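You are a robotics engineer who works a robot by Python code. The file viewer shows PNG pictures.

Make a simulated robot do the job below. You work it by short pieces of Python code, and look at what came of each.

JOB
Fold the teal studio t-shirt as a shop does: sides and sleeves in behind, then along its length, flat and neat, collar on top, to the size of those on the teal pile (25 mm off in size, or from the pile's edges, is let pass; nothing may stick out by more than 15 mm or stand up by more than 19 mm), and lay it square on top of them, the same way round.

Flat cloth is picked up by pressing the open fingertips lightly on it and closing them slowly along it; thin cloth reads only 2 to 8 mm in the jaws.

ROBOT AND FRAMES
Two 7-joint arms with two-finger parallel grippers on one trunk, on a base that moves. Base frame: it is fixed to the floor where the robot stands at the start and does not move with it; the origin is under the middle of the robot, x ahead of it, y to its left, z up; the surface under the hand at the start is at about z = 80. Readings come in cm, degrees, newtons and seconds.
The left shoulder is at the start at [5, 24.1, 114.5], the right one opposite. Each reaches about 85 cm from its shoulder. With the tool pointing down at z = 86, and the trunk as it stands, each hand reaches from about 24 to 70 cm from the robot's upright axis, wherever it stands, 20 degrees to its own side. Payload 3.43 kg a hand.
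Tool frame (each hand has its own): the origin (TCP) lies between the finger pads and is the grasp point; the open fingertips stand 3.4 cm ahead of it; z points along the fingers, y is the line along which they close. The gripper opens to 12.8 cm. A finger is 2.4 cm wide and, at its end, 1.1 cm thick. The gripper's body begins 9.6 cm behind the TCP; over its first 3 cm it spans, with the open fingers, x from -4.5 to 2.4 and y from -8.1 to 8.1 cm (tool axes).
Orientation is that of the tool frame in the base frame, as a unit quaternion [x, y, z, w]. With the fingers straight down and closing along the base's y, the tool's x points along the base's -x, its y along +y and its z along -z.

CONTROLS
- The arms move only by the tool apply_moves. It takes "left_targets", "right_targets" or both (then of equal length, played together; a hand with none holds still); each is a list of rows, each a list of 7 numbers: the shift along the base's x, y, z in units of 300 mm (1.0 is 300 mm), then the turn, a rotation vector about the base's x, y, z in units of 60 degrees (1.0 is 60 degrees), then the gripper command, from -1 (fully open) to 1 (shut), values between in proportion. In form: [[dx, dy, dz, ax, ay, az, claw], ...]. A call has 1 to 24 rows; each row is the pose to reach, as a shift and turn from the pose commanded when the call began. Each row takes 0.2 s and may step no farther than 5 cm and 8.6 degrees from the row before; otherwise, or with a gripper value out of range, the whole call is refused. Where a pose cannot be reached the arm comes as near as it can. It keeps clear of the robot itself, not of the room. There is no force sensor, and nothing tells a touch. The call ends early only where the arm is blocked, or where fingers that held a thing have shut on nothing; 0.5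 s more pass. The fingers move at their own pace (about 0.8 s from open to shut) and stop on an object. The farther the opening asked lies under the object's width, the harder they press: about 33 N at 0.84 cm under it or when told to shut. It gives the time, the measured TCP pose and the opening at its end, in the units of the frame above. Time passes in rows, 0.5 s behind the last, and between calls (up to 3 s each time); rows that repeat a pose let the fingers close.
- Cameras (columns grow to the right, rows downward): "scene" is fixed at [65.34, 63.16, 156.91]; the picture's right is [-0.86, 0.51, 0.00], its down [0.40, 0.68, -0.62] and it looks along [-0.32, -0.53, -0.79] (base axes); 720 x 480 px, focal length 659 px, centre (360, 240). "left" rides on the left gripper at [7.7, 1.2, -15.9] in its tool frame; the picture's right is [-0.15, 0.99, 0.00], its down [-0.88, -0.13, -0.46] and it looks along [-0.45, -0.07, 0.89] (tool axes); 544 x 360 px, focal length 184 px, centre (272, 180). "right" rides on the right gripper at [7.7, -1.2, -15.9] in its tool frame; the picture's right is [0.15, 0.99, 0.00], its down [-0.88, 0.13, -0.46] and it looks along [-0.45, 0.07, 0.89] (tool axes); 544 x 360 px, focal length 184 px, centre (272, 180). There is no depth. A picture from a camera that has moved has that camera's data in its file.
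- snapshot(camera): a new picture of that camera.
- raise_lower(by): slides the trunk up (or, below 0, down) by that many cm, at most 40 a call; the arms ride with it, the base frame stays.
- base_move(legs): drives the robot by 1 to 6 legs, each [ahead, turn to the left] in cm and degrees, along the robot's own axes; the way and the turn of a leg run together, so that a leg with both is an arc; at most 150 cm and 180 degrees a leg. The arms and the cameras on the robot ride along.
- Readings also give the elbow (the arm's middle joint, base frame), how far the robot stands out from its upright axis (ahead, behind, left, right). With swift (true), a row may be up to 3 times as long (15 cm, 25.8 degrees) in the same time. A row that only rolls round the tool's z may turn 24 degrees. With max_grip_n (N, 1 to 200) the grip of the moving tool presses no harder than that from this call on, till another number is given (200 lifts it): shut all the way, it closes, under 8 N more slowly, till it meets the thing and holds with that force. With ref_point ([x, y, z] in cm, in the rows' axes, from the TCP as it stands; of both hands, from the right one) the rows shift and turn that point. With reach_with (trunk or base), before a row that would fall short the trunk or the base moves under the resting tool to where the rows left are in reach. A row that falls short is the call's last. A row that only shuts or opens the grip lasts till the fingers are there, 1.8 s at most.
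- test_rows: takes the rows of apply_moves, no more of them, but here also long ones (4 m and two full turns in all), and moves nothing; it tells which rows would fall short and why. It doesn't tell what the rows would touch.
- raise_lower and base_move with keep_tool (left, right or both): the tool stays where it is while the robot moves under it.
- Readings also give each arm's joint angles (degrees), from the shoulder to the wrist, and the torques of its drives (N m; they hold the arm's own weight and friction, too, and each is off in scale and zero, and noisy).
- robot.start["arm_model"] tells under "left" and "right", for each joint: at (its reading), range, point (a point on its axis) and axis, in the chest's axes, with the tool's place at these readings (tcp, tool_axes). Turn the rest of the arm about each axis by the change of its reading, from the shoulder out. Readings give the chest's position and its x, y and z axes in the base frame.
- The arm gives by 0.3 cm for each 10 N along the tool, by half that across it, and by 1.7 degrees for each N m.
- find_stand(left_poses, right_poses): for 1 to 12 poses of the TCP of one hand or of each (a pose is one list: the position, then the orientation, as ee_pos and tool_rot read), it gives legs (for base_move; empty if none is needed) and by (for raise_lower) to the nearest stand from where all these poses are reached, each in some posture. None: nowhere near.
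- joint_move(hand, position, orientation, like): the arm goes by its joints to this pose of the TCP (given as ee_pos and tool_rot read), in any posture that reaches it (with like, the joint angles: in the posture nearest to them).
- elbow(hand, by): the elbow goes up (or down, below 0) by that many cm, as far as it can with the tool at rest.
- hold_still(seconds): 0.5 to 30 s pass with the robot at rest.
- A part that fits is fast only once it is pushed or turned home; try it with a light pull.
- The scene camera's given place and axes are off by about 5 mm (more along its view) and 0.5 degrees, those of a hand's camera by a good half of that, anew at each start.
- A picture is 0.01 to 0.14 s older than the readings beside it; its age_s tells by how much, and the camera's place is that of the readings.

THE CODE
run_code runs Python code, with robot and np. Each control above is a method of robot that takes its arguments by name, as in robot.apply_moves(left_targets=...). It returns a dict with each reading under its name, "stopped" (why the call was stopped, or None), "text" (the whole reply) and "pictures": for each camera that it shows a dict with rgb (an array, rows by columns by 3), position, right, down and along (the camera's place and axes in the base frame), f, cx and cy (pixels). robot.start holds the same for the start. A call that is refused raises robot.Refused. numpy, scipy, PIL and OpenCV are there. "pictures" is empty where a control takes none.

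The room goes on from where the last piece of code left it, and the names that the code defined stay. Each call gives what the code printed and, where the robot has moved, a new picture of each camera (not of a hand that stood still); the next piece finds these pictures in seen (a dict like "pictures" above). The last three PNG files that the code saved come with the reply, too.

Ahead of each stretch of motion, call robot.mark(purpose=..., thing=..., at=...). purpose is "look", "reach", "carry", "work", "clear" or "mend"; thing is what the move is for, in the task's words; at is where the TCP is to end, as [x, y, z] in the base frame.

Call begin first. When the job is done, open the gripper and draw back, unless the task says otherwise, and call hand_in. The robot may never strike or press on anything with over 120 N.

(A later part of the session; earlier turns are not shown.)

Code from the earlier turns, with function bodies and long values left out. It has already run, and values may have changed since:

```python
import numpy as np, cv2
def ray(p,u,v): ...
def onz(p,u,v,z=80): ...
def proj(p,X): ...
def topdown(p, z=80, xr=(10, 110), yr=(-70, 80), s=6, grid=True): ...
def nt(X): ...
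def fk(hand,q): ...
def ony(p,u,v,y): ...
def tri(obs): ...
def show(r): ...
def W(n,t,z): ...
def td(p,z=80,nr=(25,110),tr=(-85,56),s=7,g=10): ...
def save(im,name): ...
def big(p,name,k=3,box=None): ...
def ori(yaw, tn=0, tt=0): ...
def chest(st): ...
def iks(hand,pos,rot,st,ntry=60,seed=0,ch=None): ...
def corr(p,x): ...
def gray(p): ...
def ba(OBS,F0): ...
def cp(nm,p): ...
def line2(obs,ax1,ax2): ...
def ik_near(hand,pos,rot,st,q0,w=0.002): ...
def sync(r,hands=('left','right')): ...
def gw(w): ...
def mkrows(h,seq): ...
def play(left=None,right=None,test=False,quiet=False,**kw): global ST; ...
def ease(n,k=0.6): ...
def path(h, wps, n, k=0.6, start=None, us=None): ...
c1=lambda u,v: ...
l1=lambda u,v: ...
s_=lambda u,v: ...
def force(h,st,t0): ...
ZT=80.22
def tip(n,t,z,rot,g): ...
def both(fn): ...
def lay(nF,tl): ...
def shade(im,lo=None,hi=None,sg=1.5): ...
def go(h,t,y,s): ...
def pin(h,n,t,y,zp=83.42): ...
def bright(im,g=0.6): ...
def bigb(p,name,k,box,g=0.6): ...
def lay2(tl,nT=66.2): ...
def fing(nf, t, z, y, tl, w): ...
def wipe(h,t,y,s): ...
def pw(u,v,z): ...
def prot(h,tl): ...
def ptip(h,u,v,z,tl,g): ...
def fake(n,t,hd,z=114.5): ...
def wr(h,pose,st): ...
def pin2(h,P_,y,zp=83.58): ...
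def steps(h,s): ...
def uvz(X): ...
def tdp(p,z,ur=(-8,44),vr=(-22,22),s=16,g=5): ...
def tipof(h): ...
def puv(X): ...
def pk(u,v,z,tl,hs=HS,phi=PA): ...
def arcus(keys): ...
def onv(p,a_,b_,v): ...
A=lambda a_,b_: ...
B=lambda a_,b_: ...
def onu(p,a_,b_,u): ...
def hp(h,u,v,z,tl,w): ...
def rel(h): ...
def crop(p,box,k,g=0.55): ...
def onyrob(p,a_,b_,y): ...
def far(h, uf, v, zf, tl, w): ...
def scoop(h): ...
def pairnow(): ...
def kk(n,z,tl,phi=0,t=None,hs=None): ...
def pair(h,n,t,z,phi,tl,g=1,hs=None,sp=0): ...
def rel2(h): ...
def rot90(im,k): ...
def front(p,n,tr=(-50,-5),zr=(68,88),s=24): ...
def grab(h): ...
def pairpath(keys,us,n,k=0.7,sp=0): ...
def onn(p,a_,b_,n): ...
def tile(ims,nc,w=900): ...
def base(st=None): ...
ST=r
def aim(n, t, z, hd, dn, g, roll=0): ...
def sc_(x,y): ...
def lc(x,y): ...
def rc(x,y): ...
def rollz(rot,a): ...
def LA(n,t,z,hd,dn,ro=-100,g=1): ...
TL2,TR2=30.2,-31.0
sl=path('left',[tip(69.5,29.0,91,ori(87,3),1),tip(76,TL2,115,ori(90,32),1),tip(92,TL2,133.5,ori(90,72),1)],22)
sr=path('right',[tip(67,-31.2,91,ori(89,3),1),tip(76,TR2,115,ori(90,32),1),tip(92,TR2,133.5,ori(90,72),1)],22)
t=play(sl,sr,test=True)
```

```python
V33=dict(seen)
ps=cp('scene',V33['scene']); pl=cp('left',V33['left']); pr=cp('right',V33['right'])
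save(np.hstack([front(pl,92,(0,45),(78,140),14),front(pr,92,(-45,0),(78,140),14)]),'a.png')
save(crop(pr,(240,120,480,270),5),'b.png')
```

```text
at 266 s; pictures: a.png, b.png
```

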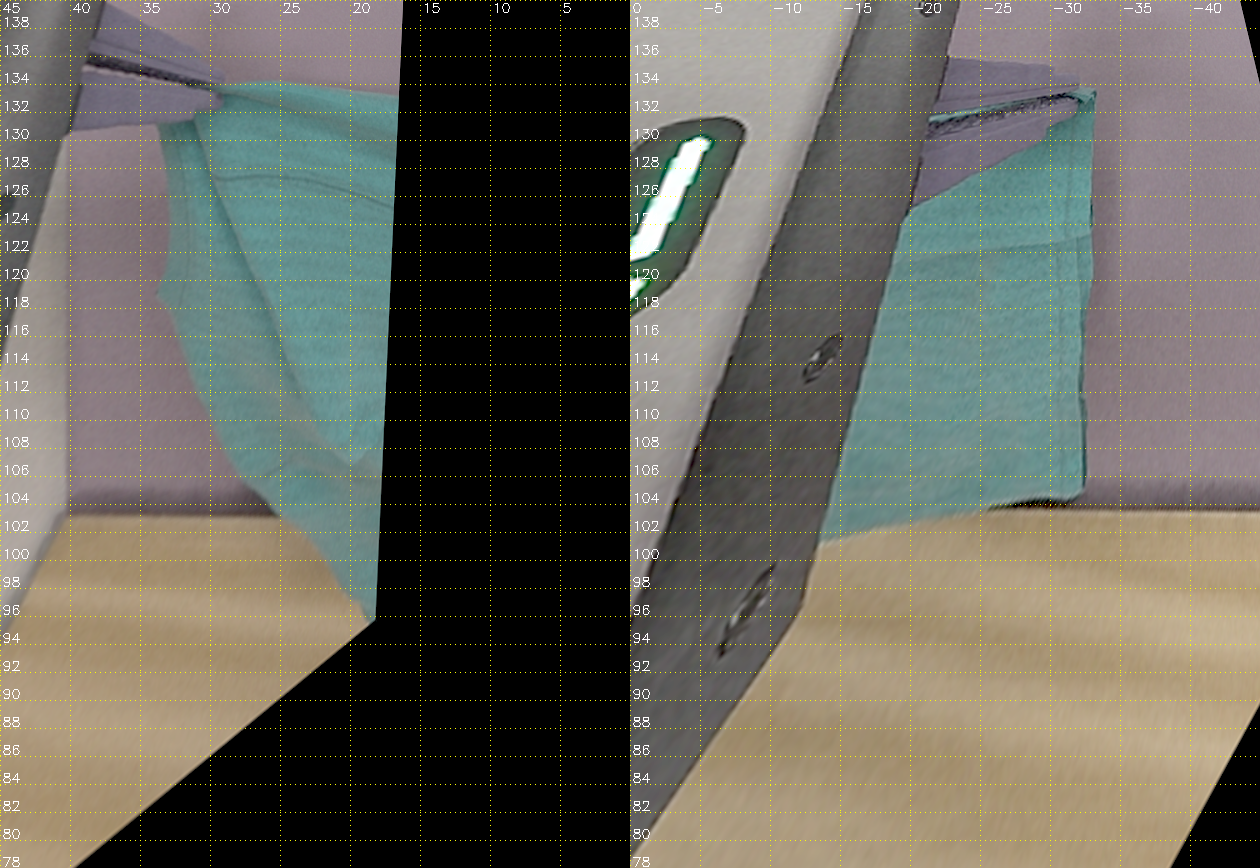

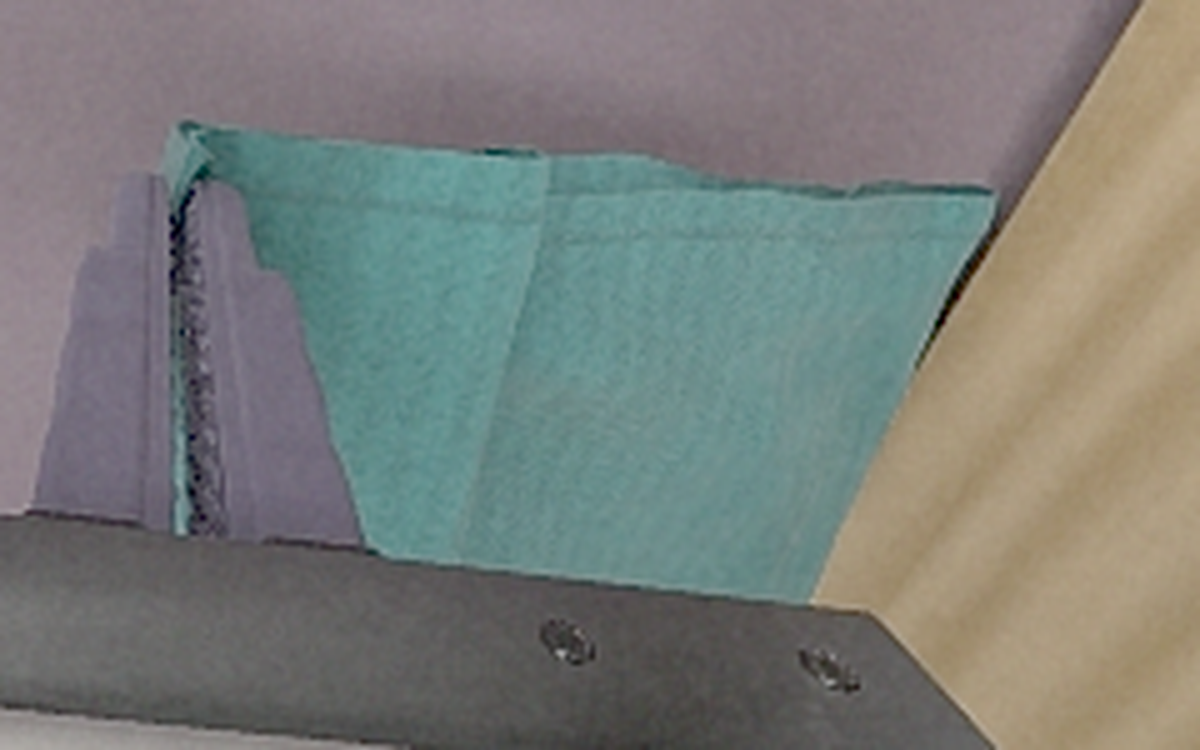

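```python
TL2,TR2=31.0,-31.0
K=[(90.5,128,66),(75,113.3,42),(57,96.2,16),(45.5,85.2,3),(41,81.2,0)]
sl=path('left',[tip(n,TL2,z,ori(90,a),1) for n,z,a in K],24,k=0.6)
sr=path('right',[tip(n,TR2,z,ori(90,a),1) for n,z,a in K],24,k=0.6)
print(steps('left',sl),steps('right',sr))
t=play(sl[1::2]+[tip(35,TL2,82.5,ori(90,-8),1)],sr[1::2]+[tip(35,TR2,82.5,ori(90,-8),1)],test=True)
```

```text
(np.float64(3.9), np.float64(4.4)) (np.float64(3.9), np.float64(4.4))
every row is in reach
at 268 s; pictures: scene
```

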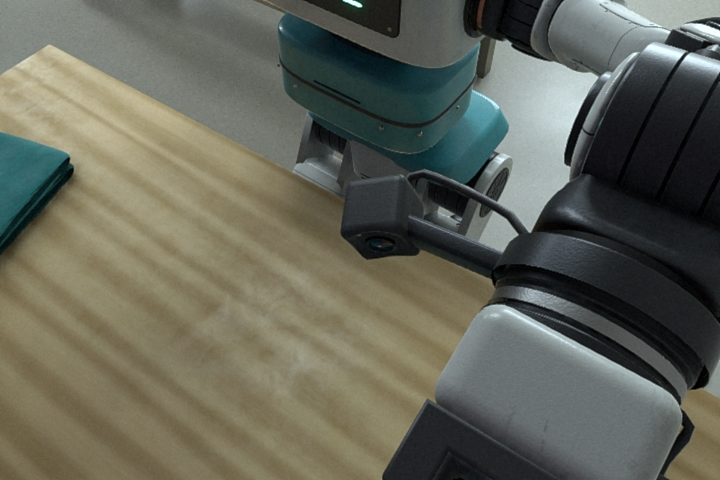

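```python
robot.mark(purpose='work',thing='side and sleeve of the teal studio t-shirt',at=sl[-1][0].tolist())
r=play(sl,sr)
```

```text
left err 0.07 0.3
right err 0.03 0.1
stopped None
t 273.6
robot x, y, heading [17.58, -6.53, 22.9]
stands out [35.0, 28.0, 60.0, 52.0]
chest position [17.58, -6.5, 114.57]
left nt [41.  30.9 84.6] w 0.42 elbow [ 12.9  41.1 112.3] q [101.6, 107.1, -112.9, 127.6, 80.0, -82.5, 113.7]
right nt [ 41.  -31.   84.6] w 0.42 elbow [ 39.3 -59.4 118.2] q [101.4, 46.3, -117.9, 138.9, 80.2, -71.2, 0.7]
at 274 s; pictures: scene, right, left
```

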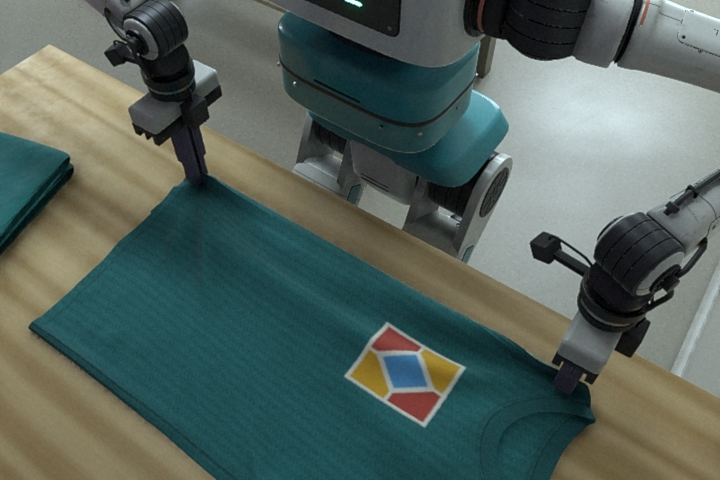

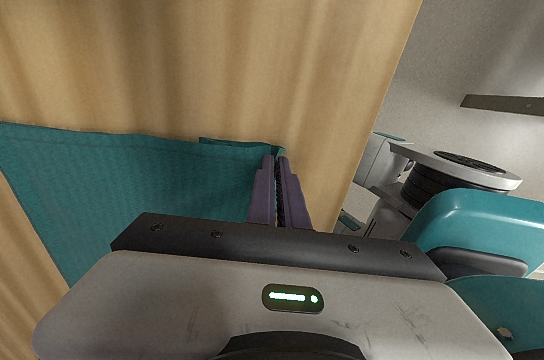

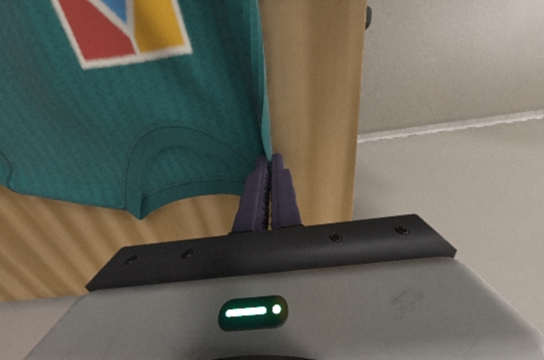

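```python
V34=dict(seen)
ps=cp('scene',V34['scene']); pl=cp('left',V34['left']); pr=cp('right',V34['right'])
save(bright(td(ps,ZT,(30,90),(-40,42),17,5),0.6),'a.png')
save(bright(td(pl,ZT,(32,95),(15,42),18,5),0.6),'b.png')
save(bright(td(pr,ZT,(32,85),(-40,-10),20,5),0.6),'c.png')
```

```text
at 274 s; pictures: a.png, b.png, c.png
```

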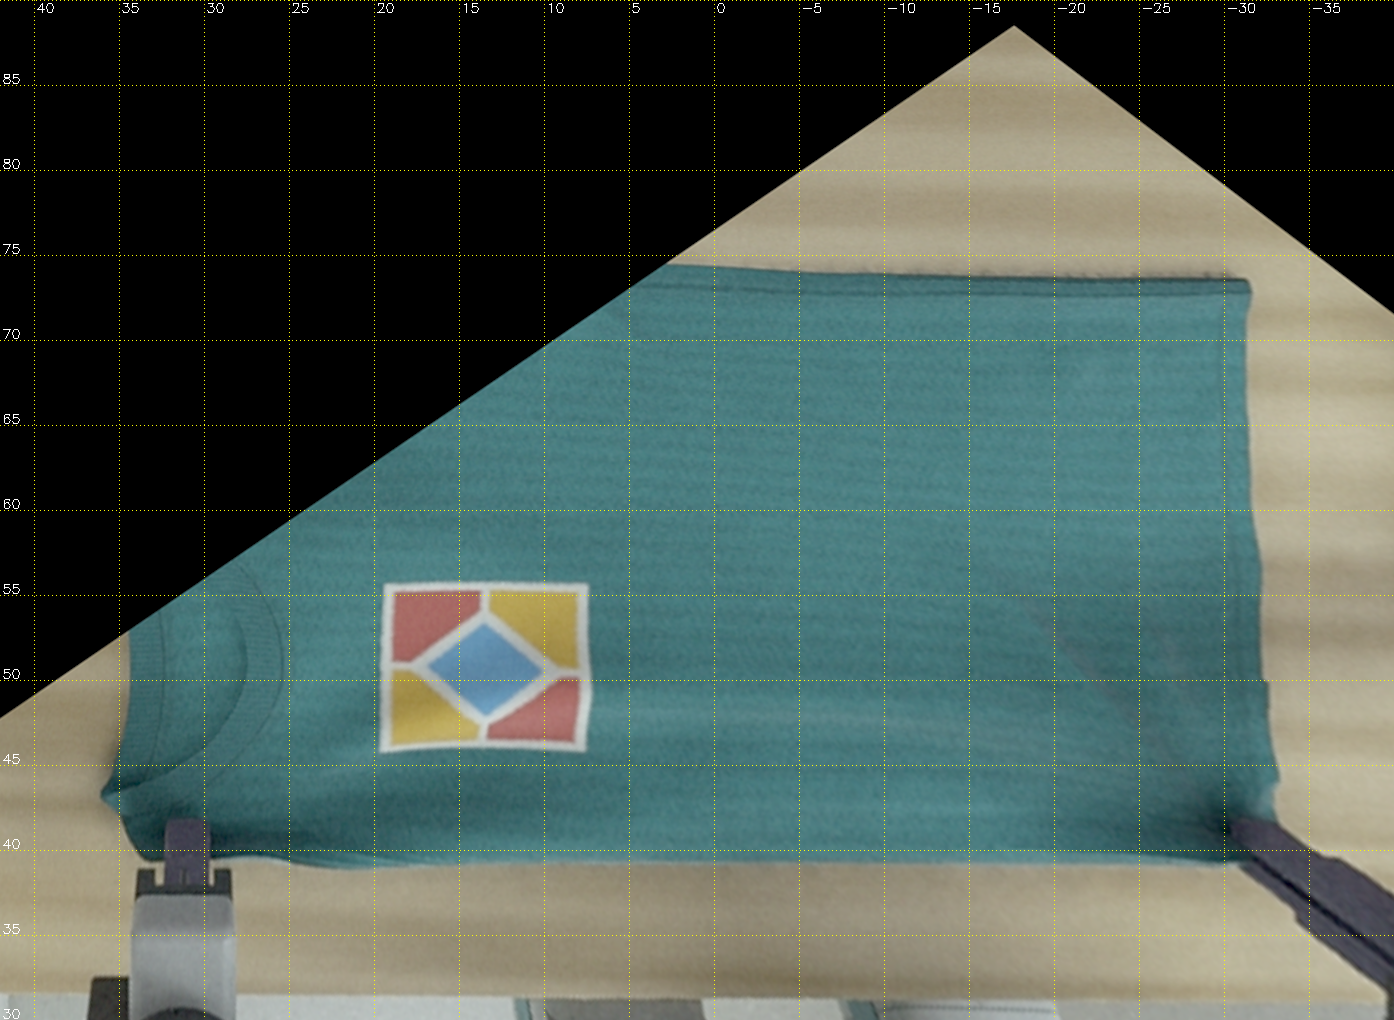

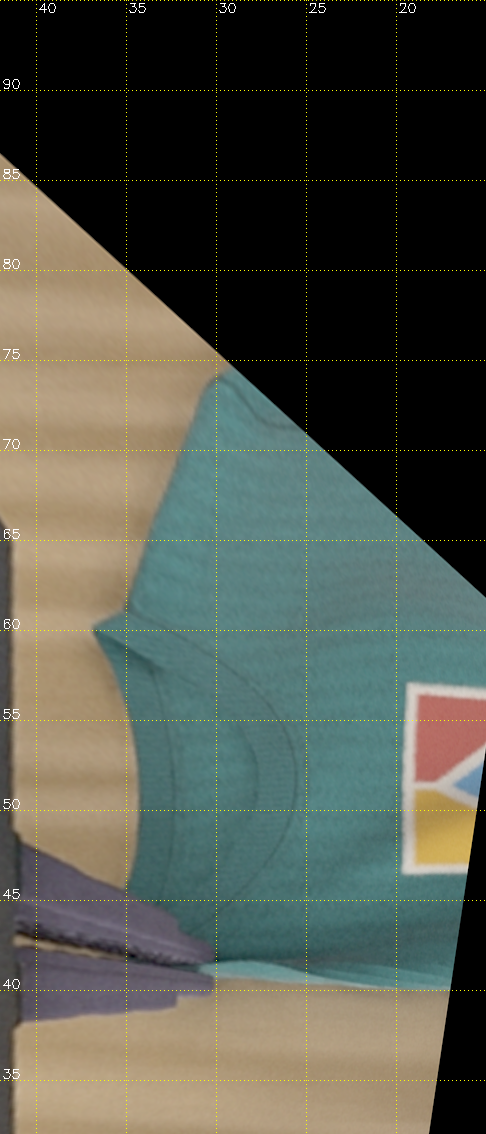

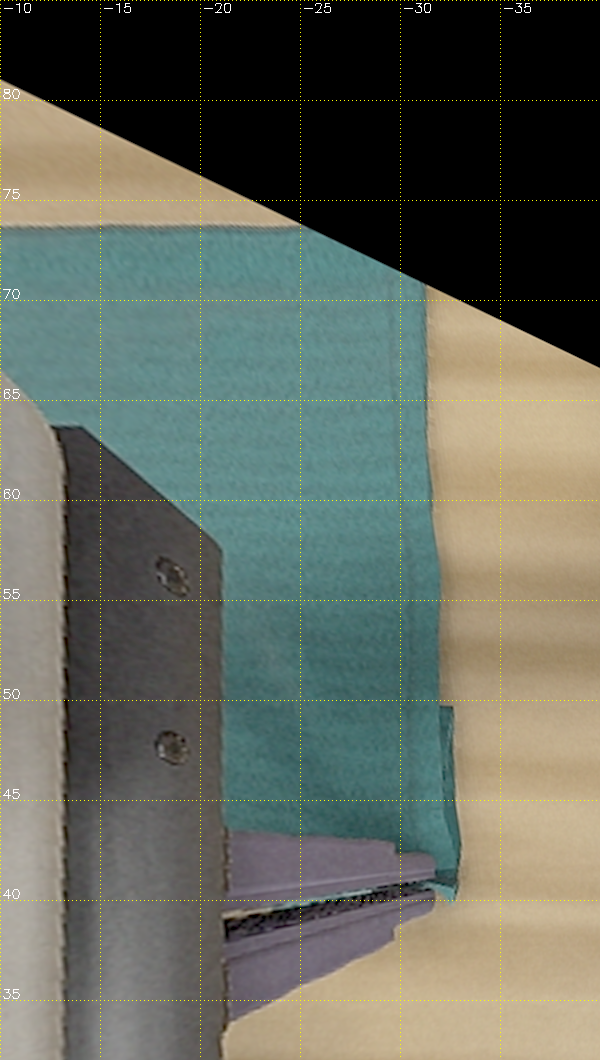

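```python
save(crop(ps,(10,270,260,480),6,0.45),'a.png')
save(crop(pr,(0,100,300,280),5,0.5),'b.png')
```

```text
at 274 s; pictures: a.png, b.png
```

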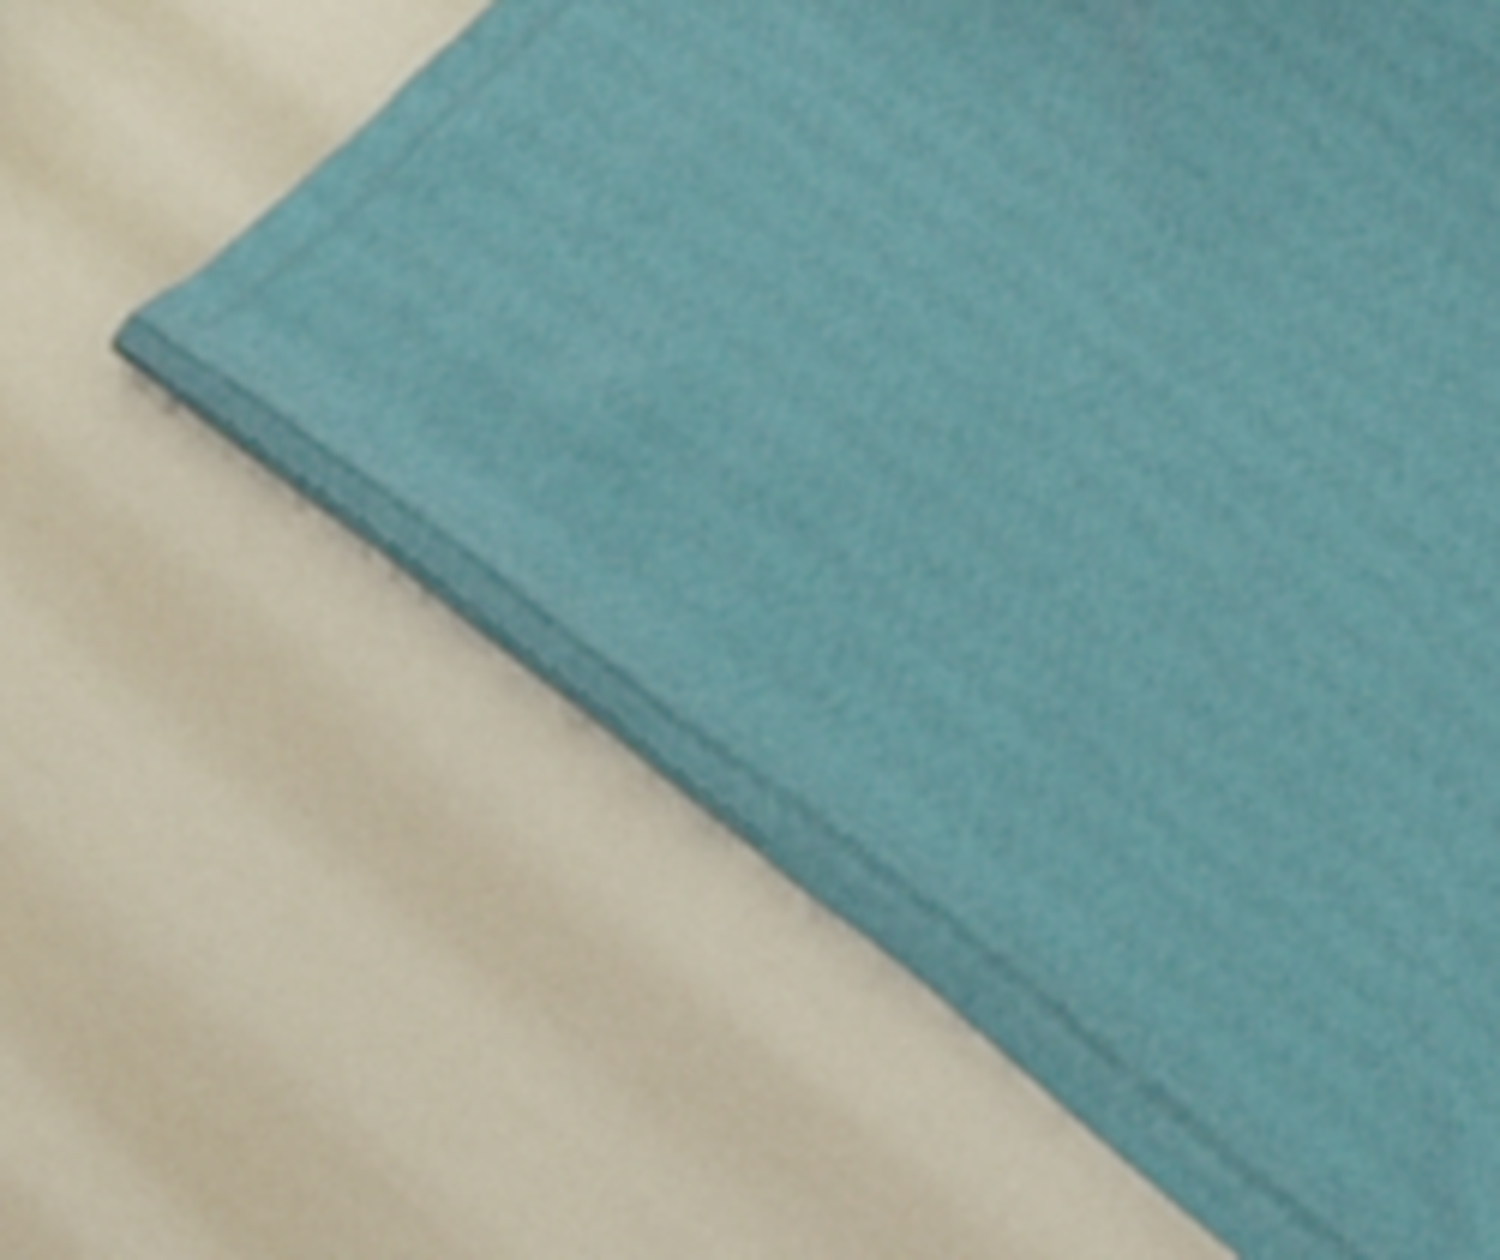

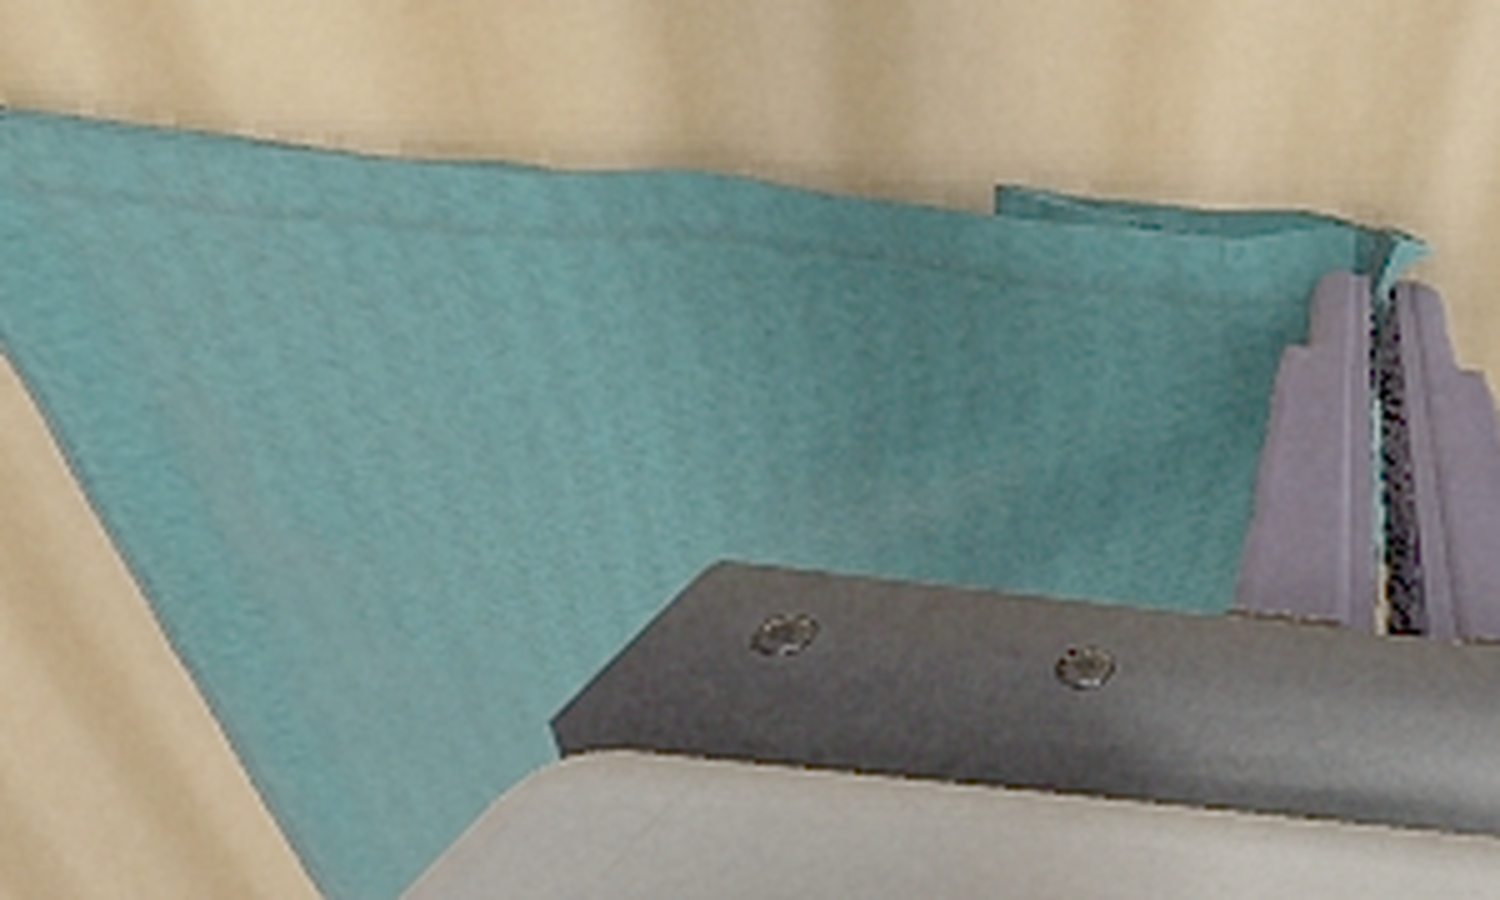

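```python
def relw(tt):
    s=[tip(40.3,tt,81.2,ori(90),gw(1.8)),tip(39.2,tt,81.2,ori(90),gw(3.6)),tip(37.8,tt,81.2,ori(90,-2),gw(5)),tip(36.3,tt,81.3,ori(90,-4),gw(5)),tip(35.0,tt,81.8,ori(90,-6),gw(5)),tip(34.8,tt,84,ori(90,-6),gw(5))]
    return s
sl=relw(31.0); sr=relw(-31.0)
sl+=path('left',[tip(39,31,90,ori(90,-3),gw(5.5)),(W(55,30.5,99),ori(90),gw(6)),(W(65,30.5,100),ori(90),gw(6))],14,start=sl[-1],k=0.4)
sr+=path('right',[tip(39,-31,90,ori(90,-3),gw(5.5)),(W(55,-30,95),ori(90),gw(6)),(W(65,-29.2,95),ori(90),gw(6))],14,start=sr[-1],k=0.4)
print(steps('left',sl),steps('right',sr))
t=play(sl,sr,test=True)
if 'every row' in t:
    robot.mark(purpose='reach',thing='far side of the teal studio t-shirt',at=sl[-1][0].tolist())
    r=play(sl,sr)
```

```text
(np.float64(3.17), np.float64(2.0)) (np.float64(3.18), np.float64(2.0))
right hand would fall short: row 5, 6, 7, 8 (row 5: joint 4 at its end (1 is at the shoulder); short by 0.9 cm and 1.0 degrees; another posture of the arm reaches the last pose; with reach_with the robot looks for a place from which the rows are in reach)
at 274 s; pictures: scene
```

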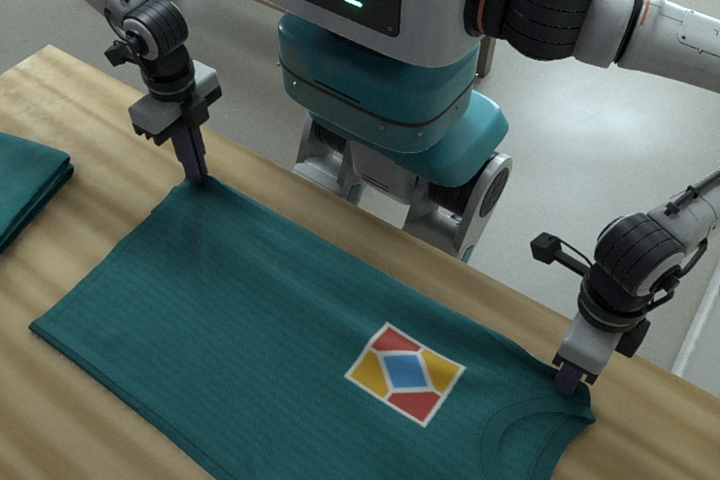

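```python
def wf(nf,tt,zf,tn,w,side=1,yaw=90):
    # inner lower edge of the far (side=1) or near (side=-1) fingertip at nf,zf
    a=np.radians(tn); return tip(nf-side*np.cos(a)*w/2,tt,zf-side*np.sin(a)*w/2,ori(yaw,tn),gw(w))
def relw(tt): return [wf(41.2,tt,81.2,-1,1.8),wf(41.0,tt,81.2,-3,3.4),wf(40.1,tt,81.3,-6,4.2),wf(38.7,tt,81.4,-10,4.2),wf(37.4,tt,81.9,-14,4.2),wf(37.4,tt,84,-15,4.4)]
sl=relw(31.0); sr=relw(-31.0)
sl+=path('left',[tip(41,31,90,ori(90,-8),gw(5.5)),(W(55,30.5,99),ori(90),gw(6)),(W(65,30.5,100),ori(90),gw(6))],14,start=sl[-1],k=0.4)
sr+=path('right',[tip(41,-31,89,ori(90,-8),gw(5.5)),(W(55,-30,95),ori(90),gw(6)),(W(65,-29.2,95),ori(90),gw(6))],14,start=sr[-1],k=0.4)
print(steps('left',sl),steps('right',sr))
t=play(sl,sr,test=True)
if 'every row' in t:
    robot.mark(purpose='reach',thing='far side of the teal studio t-shirt',at=sl[-1][0].tolist())
    r=play(sl,sr)
```

```text
(np.float64(2.92), np.float64(4.0)) (np.float64(2.79), np.float64(4.0))
every row is in reach
left err 0.06 0.3
right err 0.03 0.3
stopped None
t 278.2
robot x, y, heading [17.58, -6.53, 22.9]
stands out [59.0, 28.0, 56.0, 44.0]
chest position [17.57, -6.5, 114.58]
left nt [ 65.   30.4 100. ] w 5.82 elbow [ 35.9  36.3 119.1] q [106.7, 60.9, -98.5, 74.5, 96.2, -98.3, 105.4]
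right nt [ 65.  -29.2  95. ] w 6.02 elbow [ 44.6 -51.1 121.5] q [105.2, 27.7, -105.7, 82.7, 104.7, -83.5, -39.5]
at 278 s; pictures: scene, right, left
```

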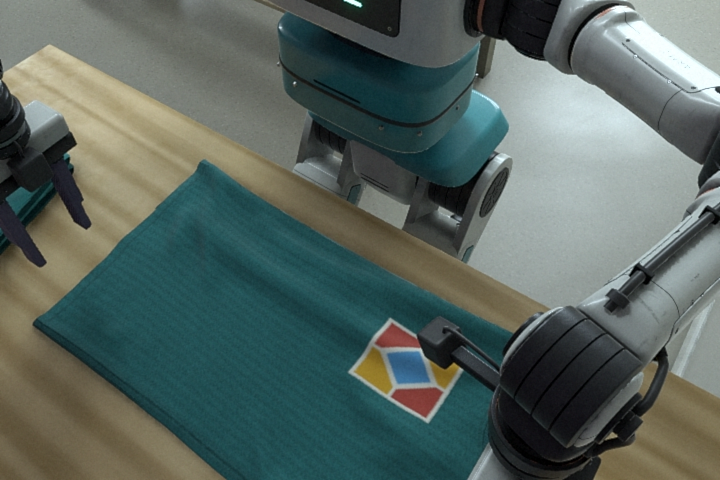

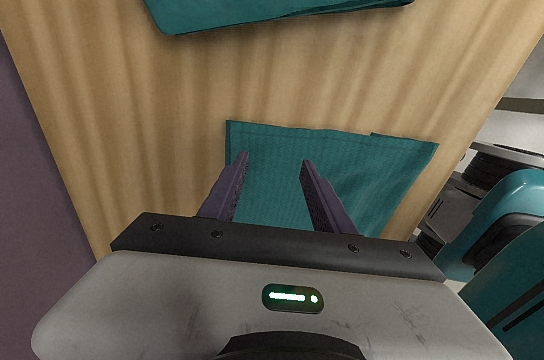

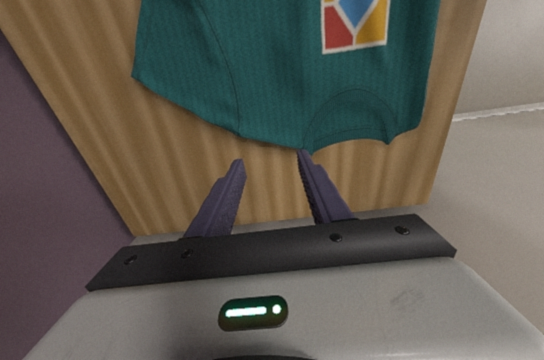

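```python
V35=dict(seen)
ps=cp('scene',V35['scene']); pl=cp('left',V35['left']); pr=cp('right',V35['right'])
save(bright(td(ps,ZT,(30,85),(-40,30),19,5),0.6),'a.png')
save(bright(td(pl,ZT,(32,95),(5,42),19,5),0.6),'b.png')
save(bright(td(pr,ZT,(32,80),(-38,-10),22,5),0.6),'c.png')
```

```text
at 278 s; pictures: a.png, b.png, c.png
```

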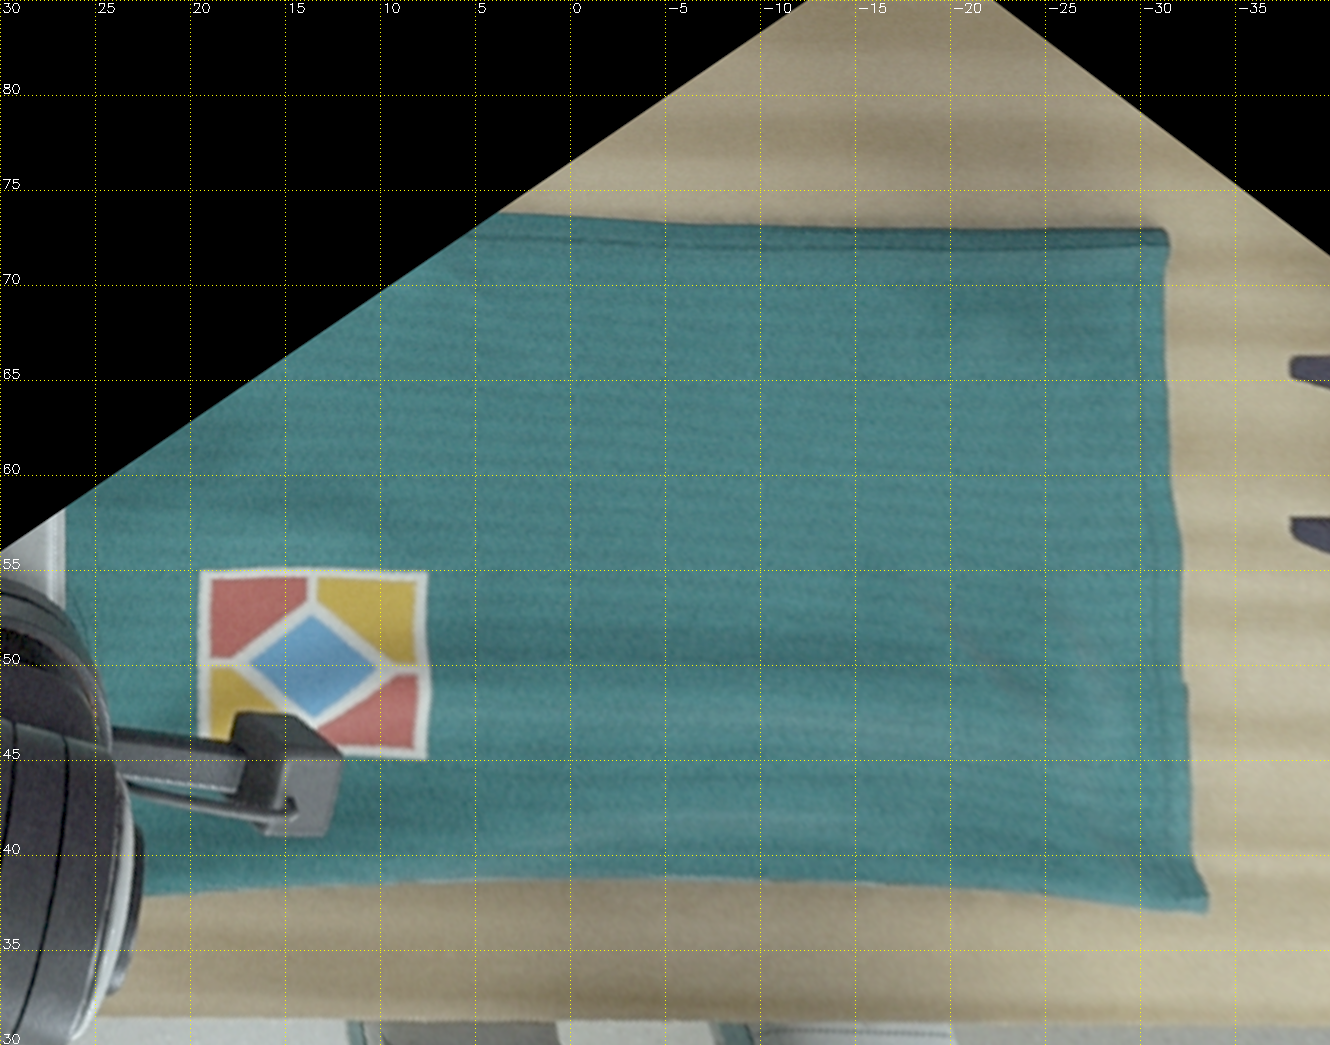

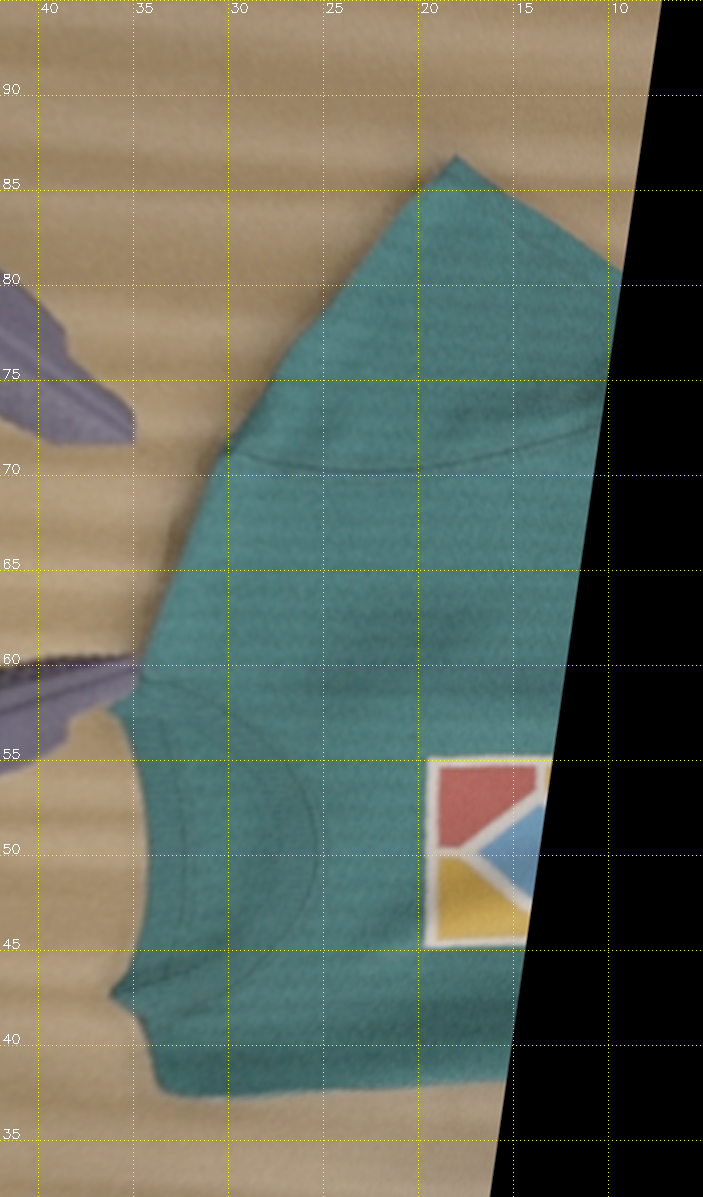

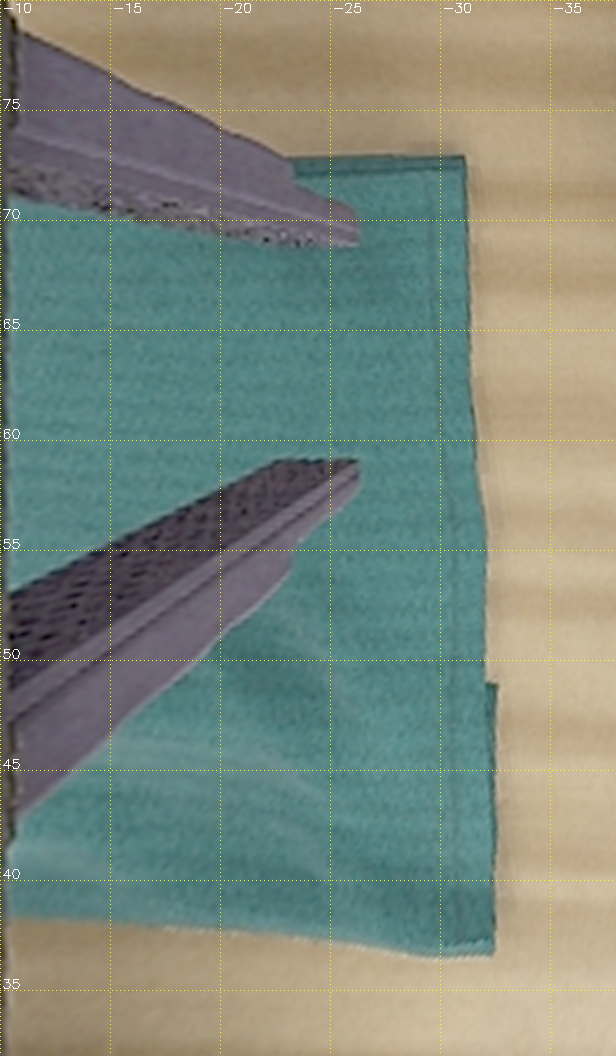

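```python
sl=pin('left',65.7,30.1,90); sr=pin('right',65.7,-29.1,90)
print(steps('left',sl),steps('right',sr))
K=[(61.5,89,0),(55,98,-3),(47.5,102.3,-6),(42,103,-8)]
t=play(sl[6:7]+[tip(n,31,z,ori(90,a),1) for n,z,a in K],sr[6:7]+[tip(n,-30.2,z,ori(90,a),1) for n,z,a in K],test=True)
robot.mark(purpose='reach',thing='far side of the teal studio t-shirt',at=sl[-1][0].tolist())
r=play(sl,sr)
```

```text
(np.float64(3.56), np.float64(0.0)) (np.float64(2.49), np.float64(0.0))
left hand would fall short: row 5 (row 5: joint 1, 3, 6 at its end (1 is at the shoulder); short by 3.5 cm and 1.0 degrees; another posture of the arm reaches the last pose; with reach_with the robot looks for a place from which the rows are in reach)
left err 0.31 0.2
right err 0.28 0.3
stopped None
t 289.7
robot x, y, heading [17.58, -6.53, 22.9]
stands out [60.0, 28.0, 56.0, 43.0]
chest position [17.51, -6.55, 114.63]
left nt [65.7 30.  83.7] w 0.44 elbow [ 37.1  36.  113.9] q [89.1, 59.7, -102.7, 73.8, 93.3, -77.0, 105.5]
right nt [ 65.7 -29.   83.7] w 0.44 elbow [ 46.  -49.8 116.3] q [94.9, 25.0, -111.5, 79.3, 98.2, -71.7, -39.4]
at 290 s; pictures: scene, right, left
```

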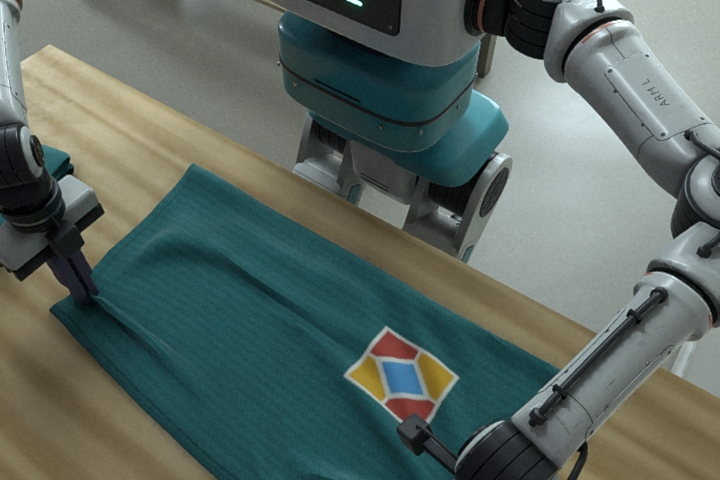

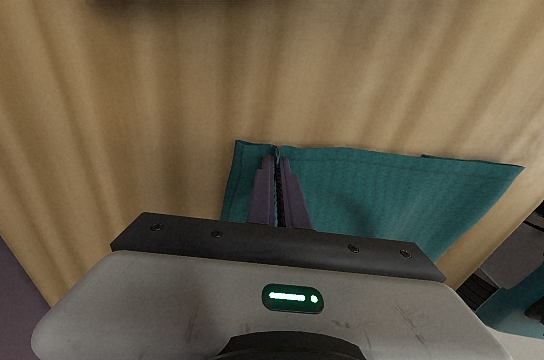

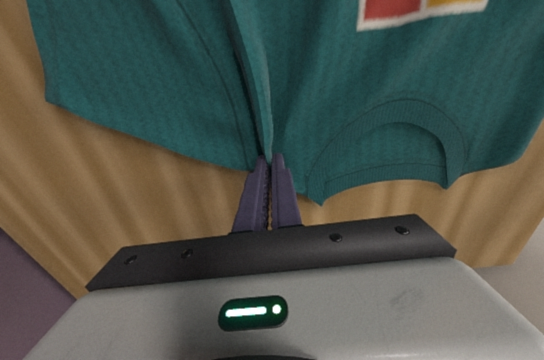

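```python
V36=dict(seen)
ps=cp('scene',V36['scene']); pl=cp('left',V36['left']); pr=cp('right',V36['right'])
save(bright(td(ps,ZT,(30,80),(-40,35),18,5),0.6),'a.png')
save(np.hstack([bright(td(pl,ZT,(32,90),(12,42),16,5),0.6),bright(td(pr,ZT,(32,90),(-38,-10),16,5),0.6)]),'b.png')
K=[(62,89,3),(56,97.5,6),(49,101.8,9),(43.5,102.5,10)]
sl=path('left',[tip(n,31,z,ori(90,a),1) for n,z,a in K],15)
sr=path('right',[tip(n,-30.2,z,ori(90,a),1) for n,z,a in K],15)
t=play(sl,sr,test=True)
```

```text
every row is in reach
at 290 s; pictures: scene, a.png, b.png
```

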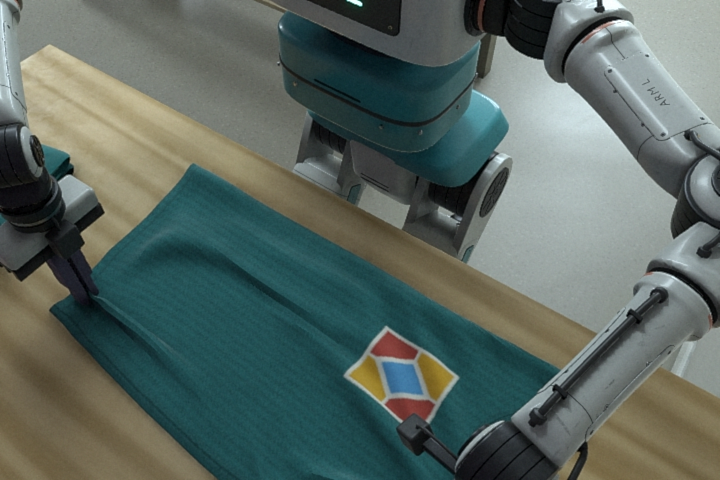

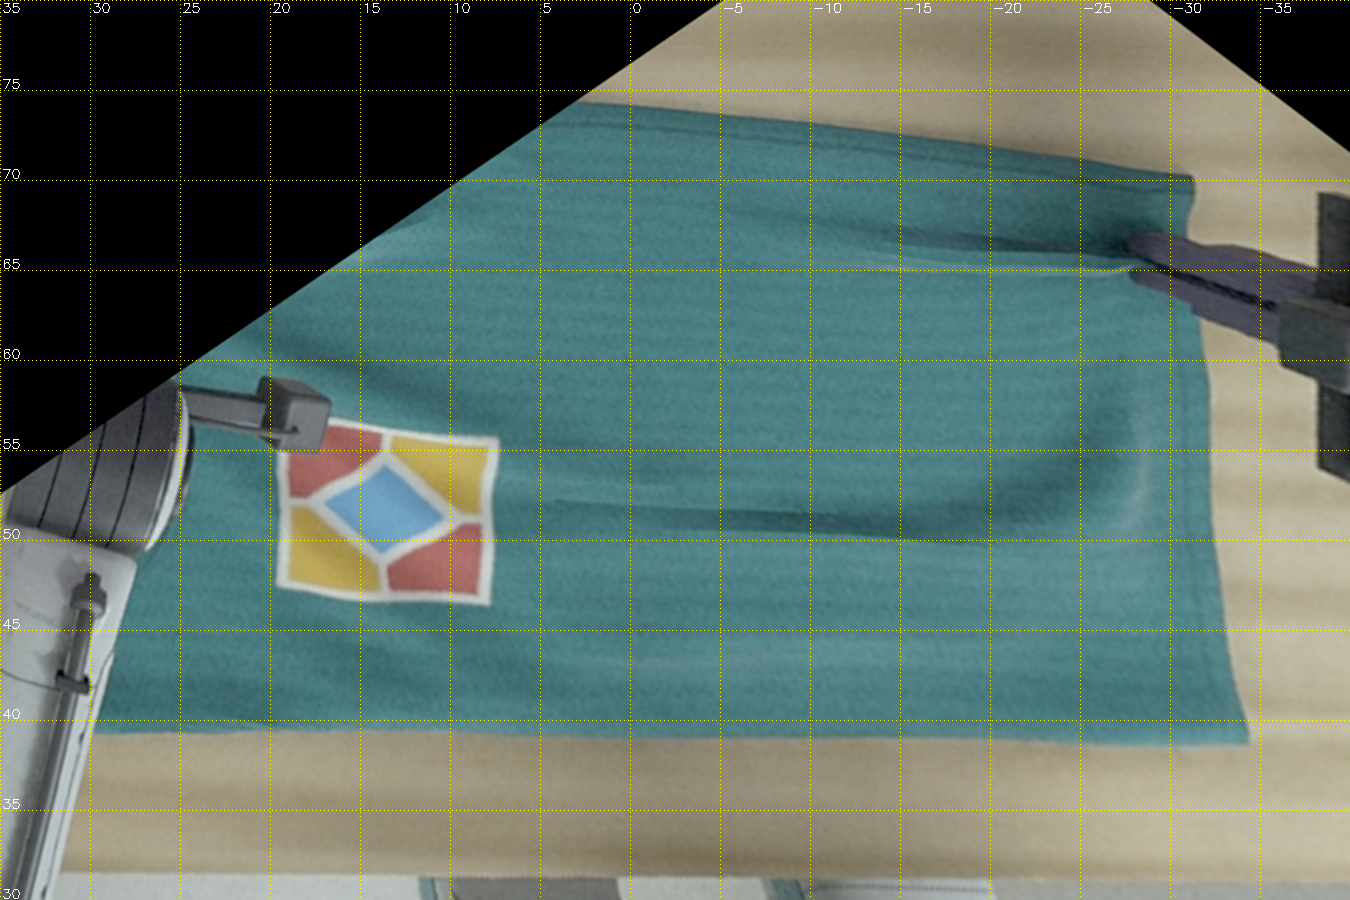

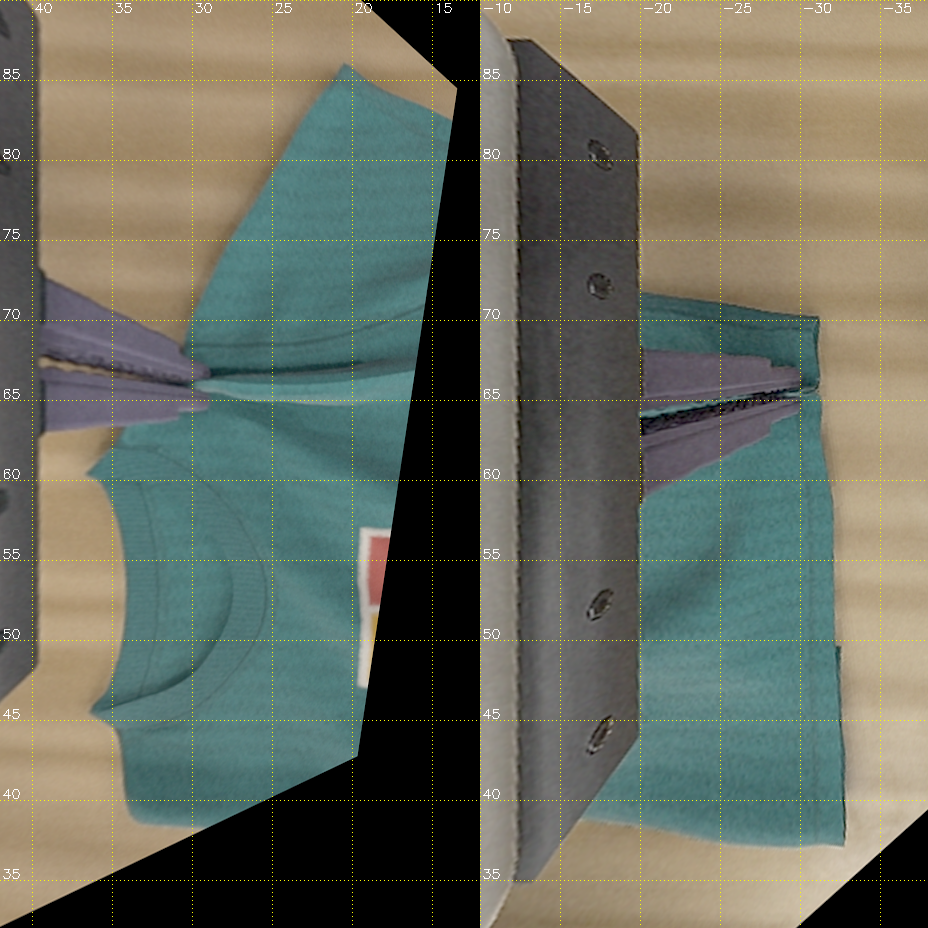

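```python
TL3,TR3=31.0,-30.2
KL=[(62,89,3),(55.5,97.8,6),(47.5,102.6,11),(39.3,103.2,16)]
KR=[(62,89,-2),(55.5,97.8,-5),(47.5,102.6,-10),(39.3,103.2,-14)]
sl=path('left',[tip(n,TL3,z,ori(90,a),1) for n,z,a in KL],15)
sr=path('right',[tip(n,TR3,z,ori(90,a),1) for n,z,a in KR],15)
KL2=[(41.5,100.8,12),(50,93.2,-2),(58.5,85.2,-17),(61.6,82.6,-21),(63.9,81.4,-22)]
KR2=[(41.5,100.8,-14),(50,93.2,-16),(58.5,85.2,-20),(61.6,82.6,-22),(63.9,81.4,-22)]
sl2=path('left',[tip(n,TL3,z,ori(90,a),1) for n,z,a in KL2],18,start=sl[-1])
sr2=path('right',[tip(n,TR3,z,ori(90,a),1) for n,z,a in KR2],18,start=sr[-1])
print(steps('left',sl+sl2),steps('right',sr+sr2))
t=play(sl[::2]+sl2[1::2],sr[::2]+sr2[1::2],test=True)
```

```text
(np.float64(3.51), np.float64(3.1)) (np.float64(3.39), np.float64(1.8))
every row is in reach
at 290 s; pictures: scene
```

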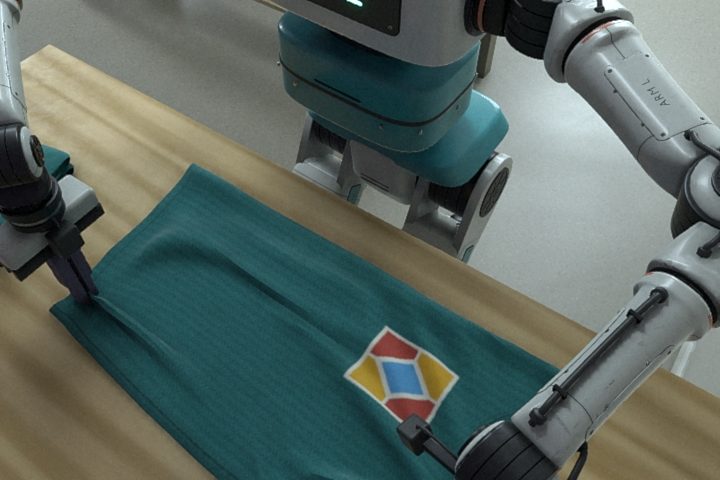

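```python
robot.mark(purpose='work',thing='far side and sleeve of the teal studio t-shirt',at=sl[-1][0].tolist())
r=play(sl,sr)
```

```text
left err 0.08 0.3
right err 0.05 0.3
stopped None
t 293.2
robot x, y, heading [17.58, -6.53, 22.9]
stands out [38.0, 28.0, 60.0, 51.0]
chest position [17.6, -6.48, 114.56]
left nt [ 38.3  30.9 106.5] w 0.42 elbow [  9.9  40.1 110.9] q [113.9, 113.4, -70.8, 132.8, 105.9, -111.8, 113.4]
right nt [ 40.1 -30.2 106.5] w 0.42 elbow [ 36.3 -58.6 127.5] q [124.4, 45.0, -97.2, 122.7, 133.0, -95.3, -14.1]
at 293 s; pictures: scene, right, left
```

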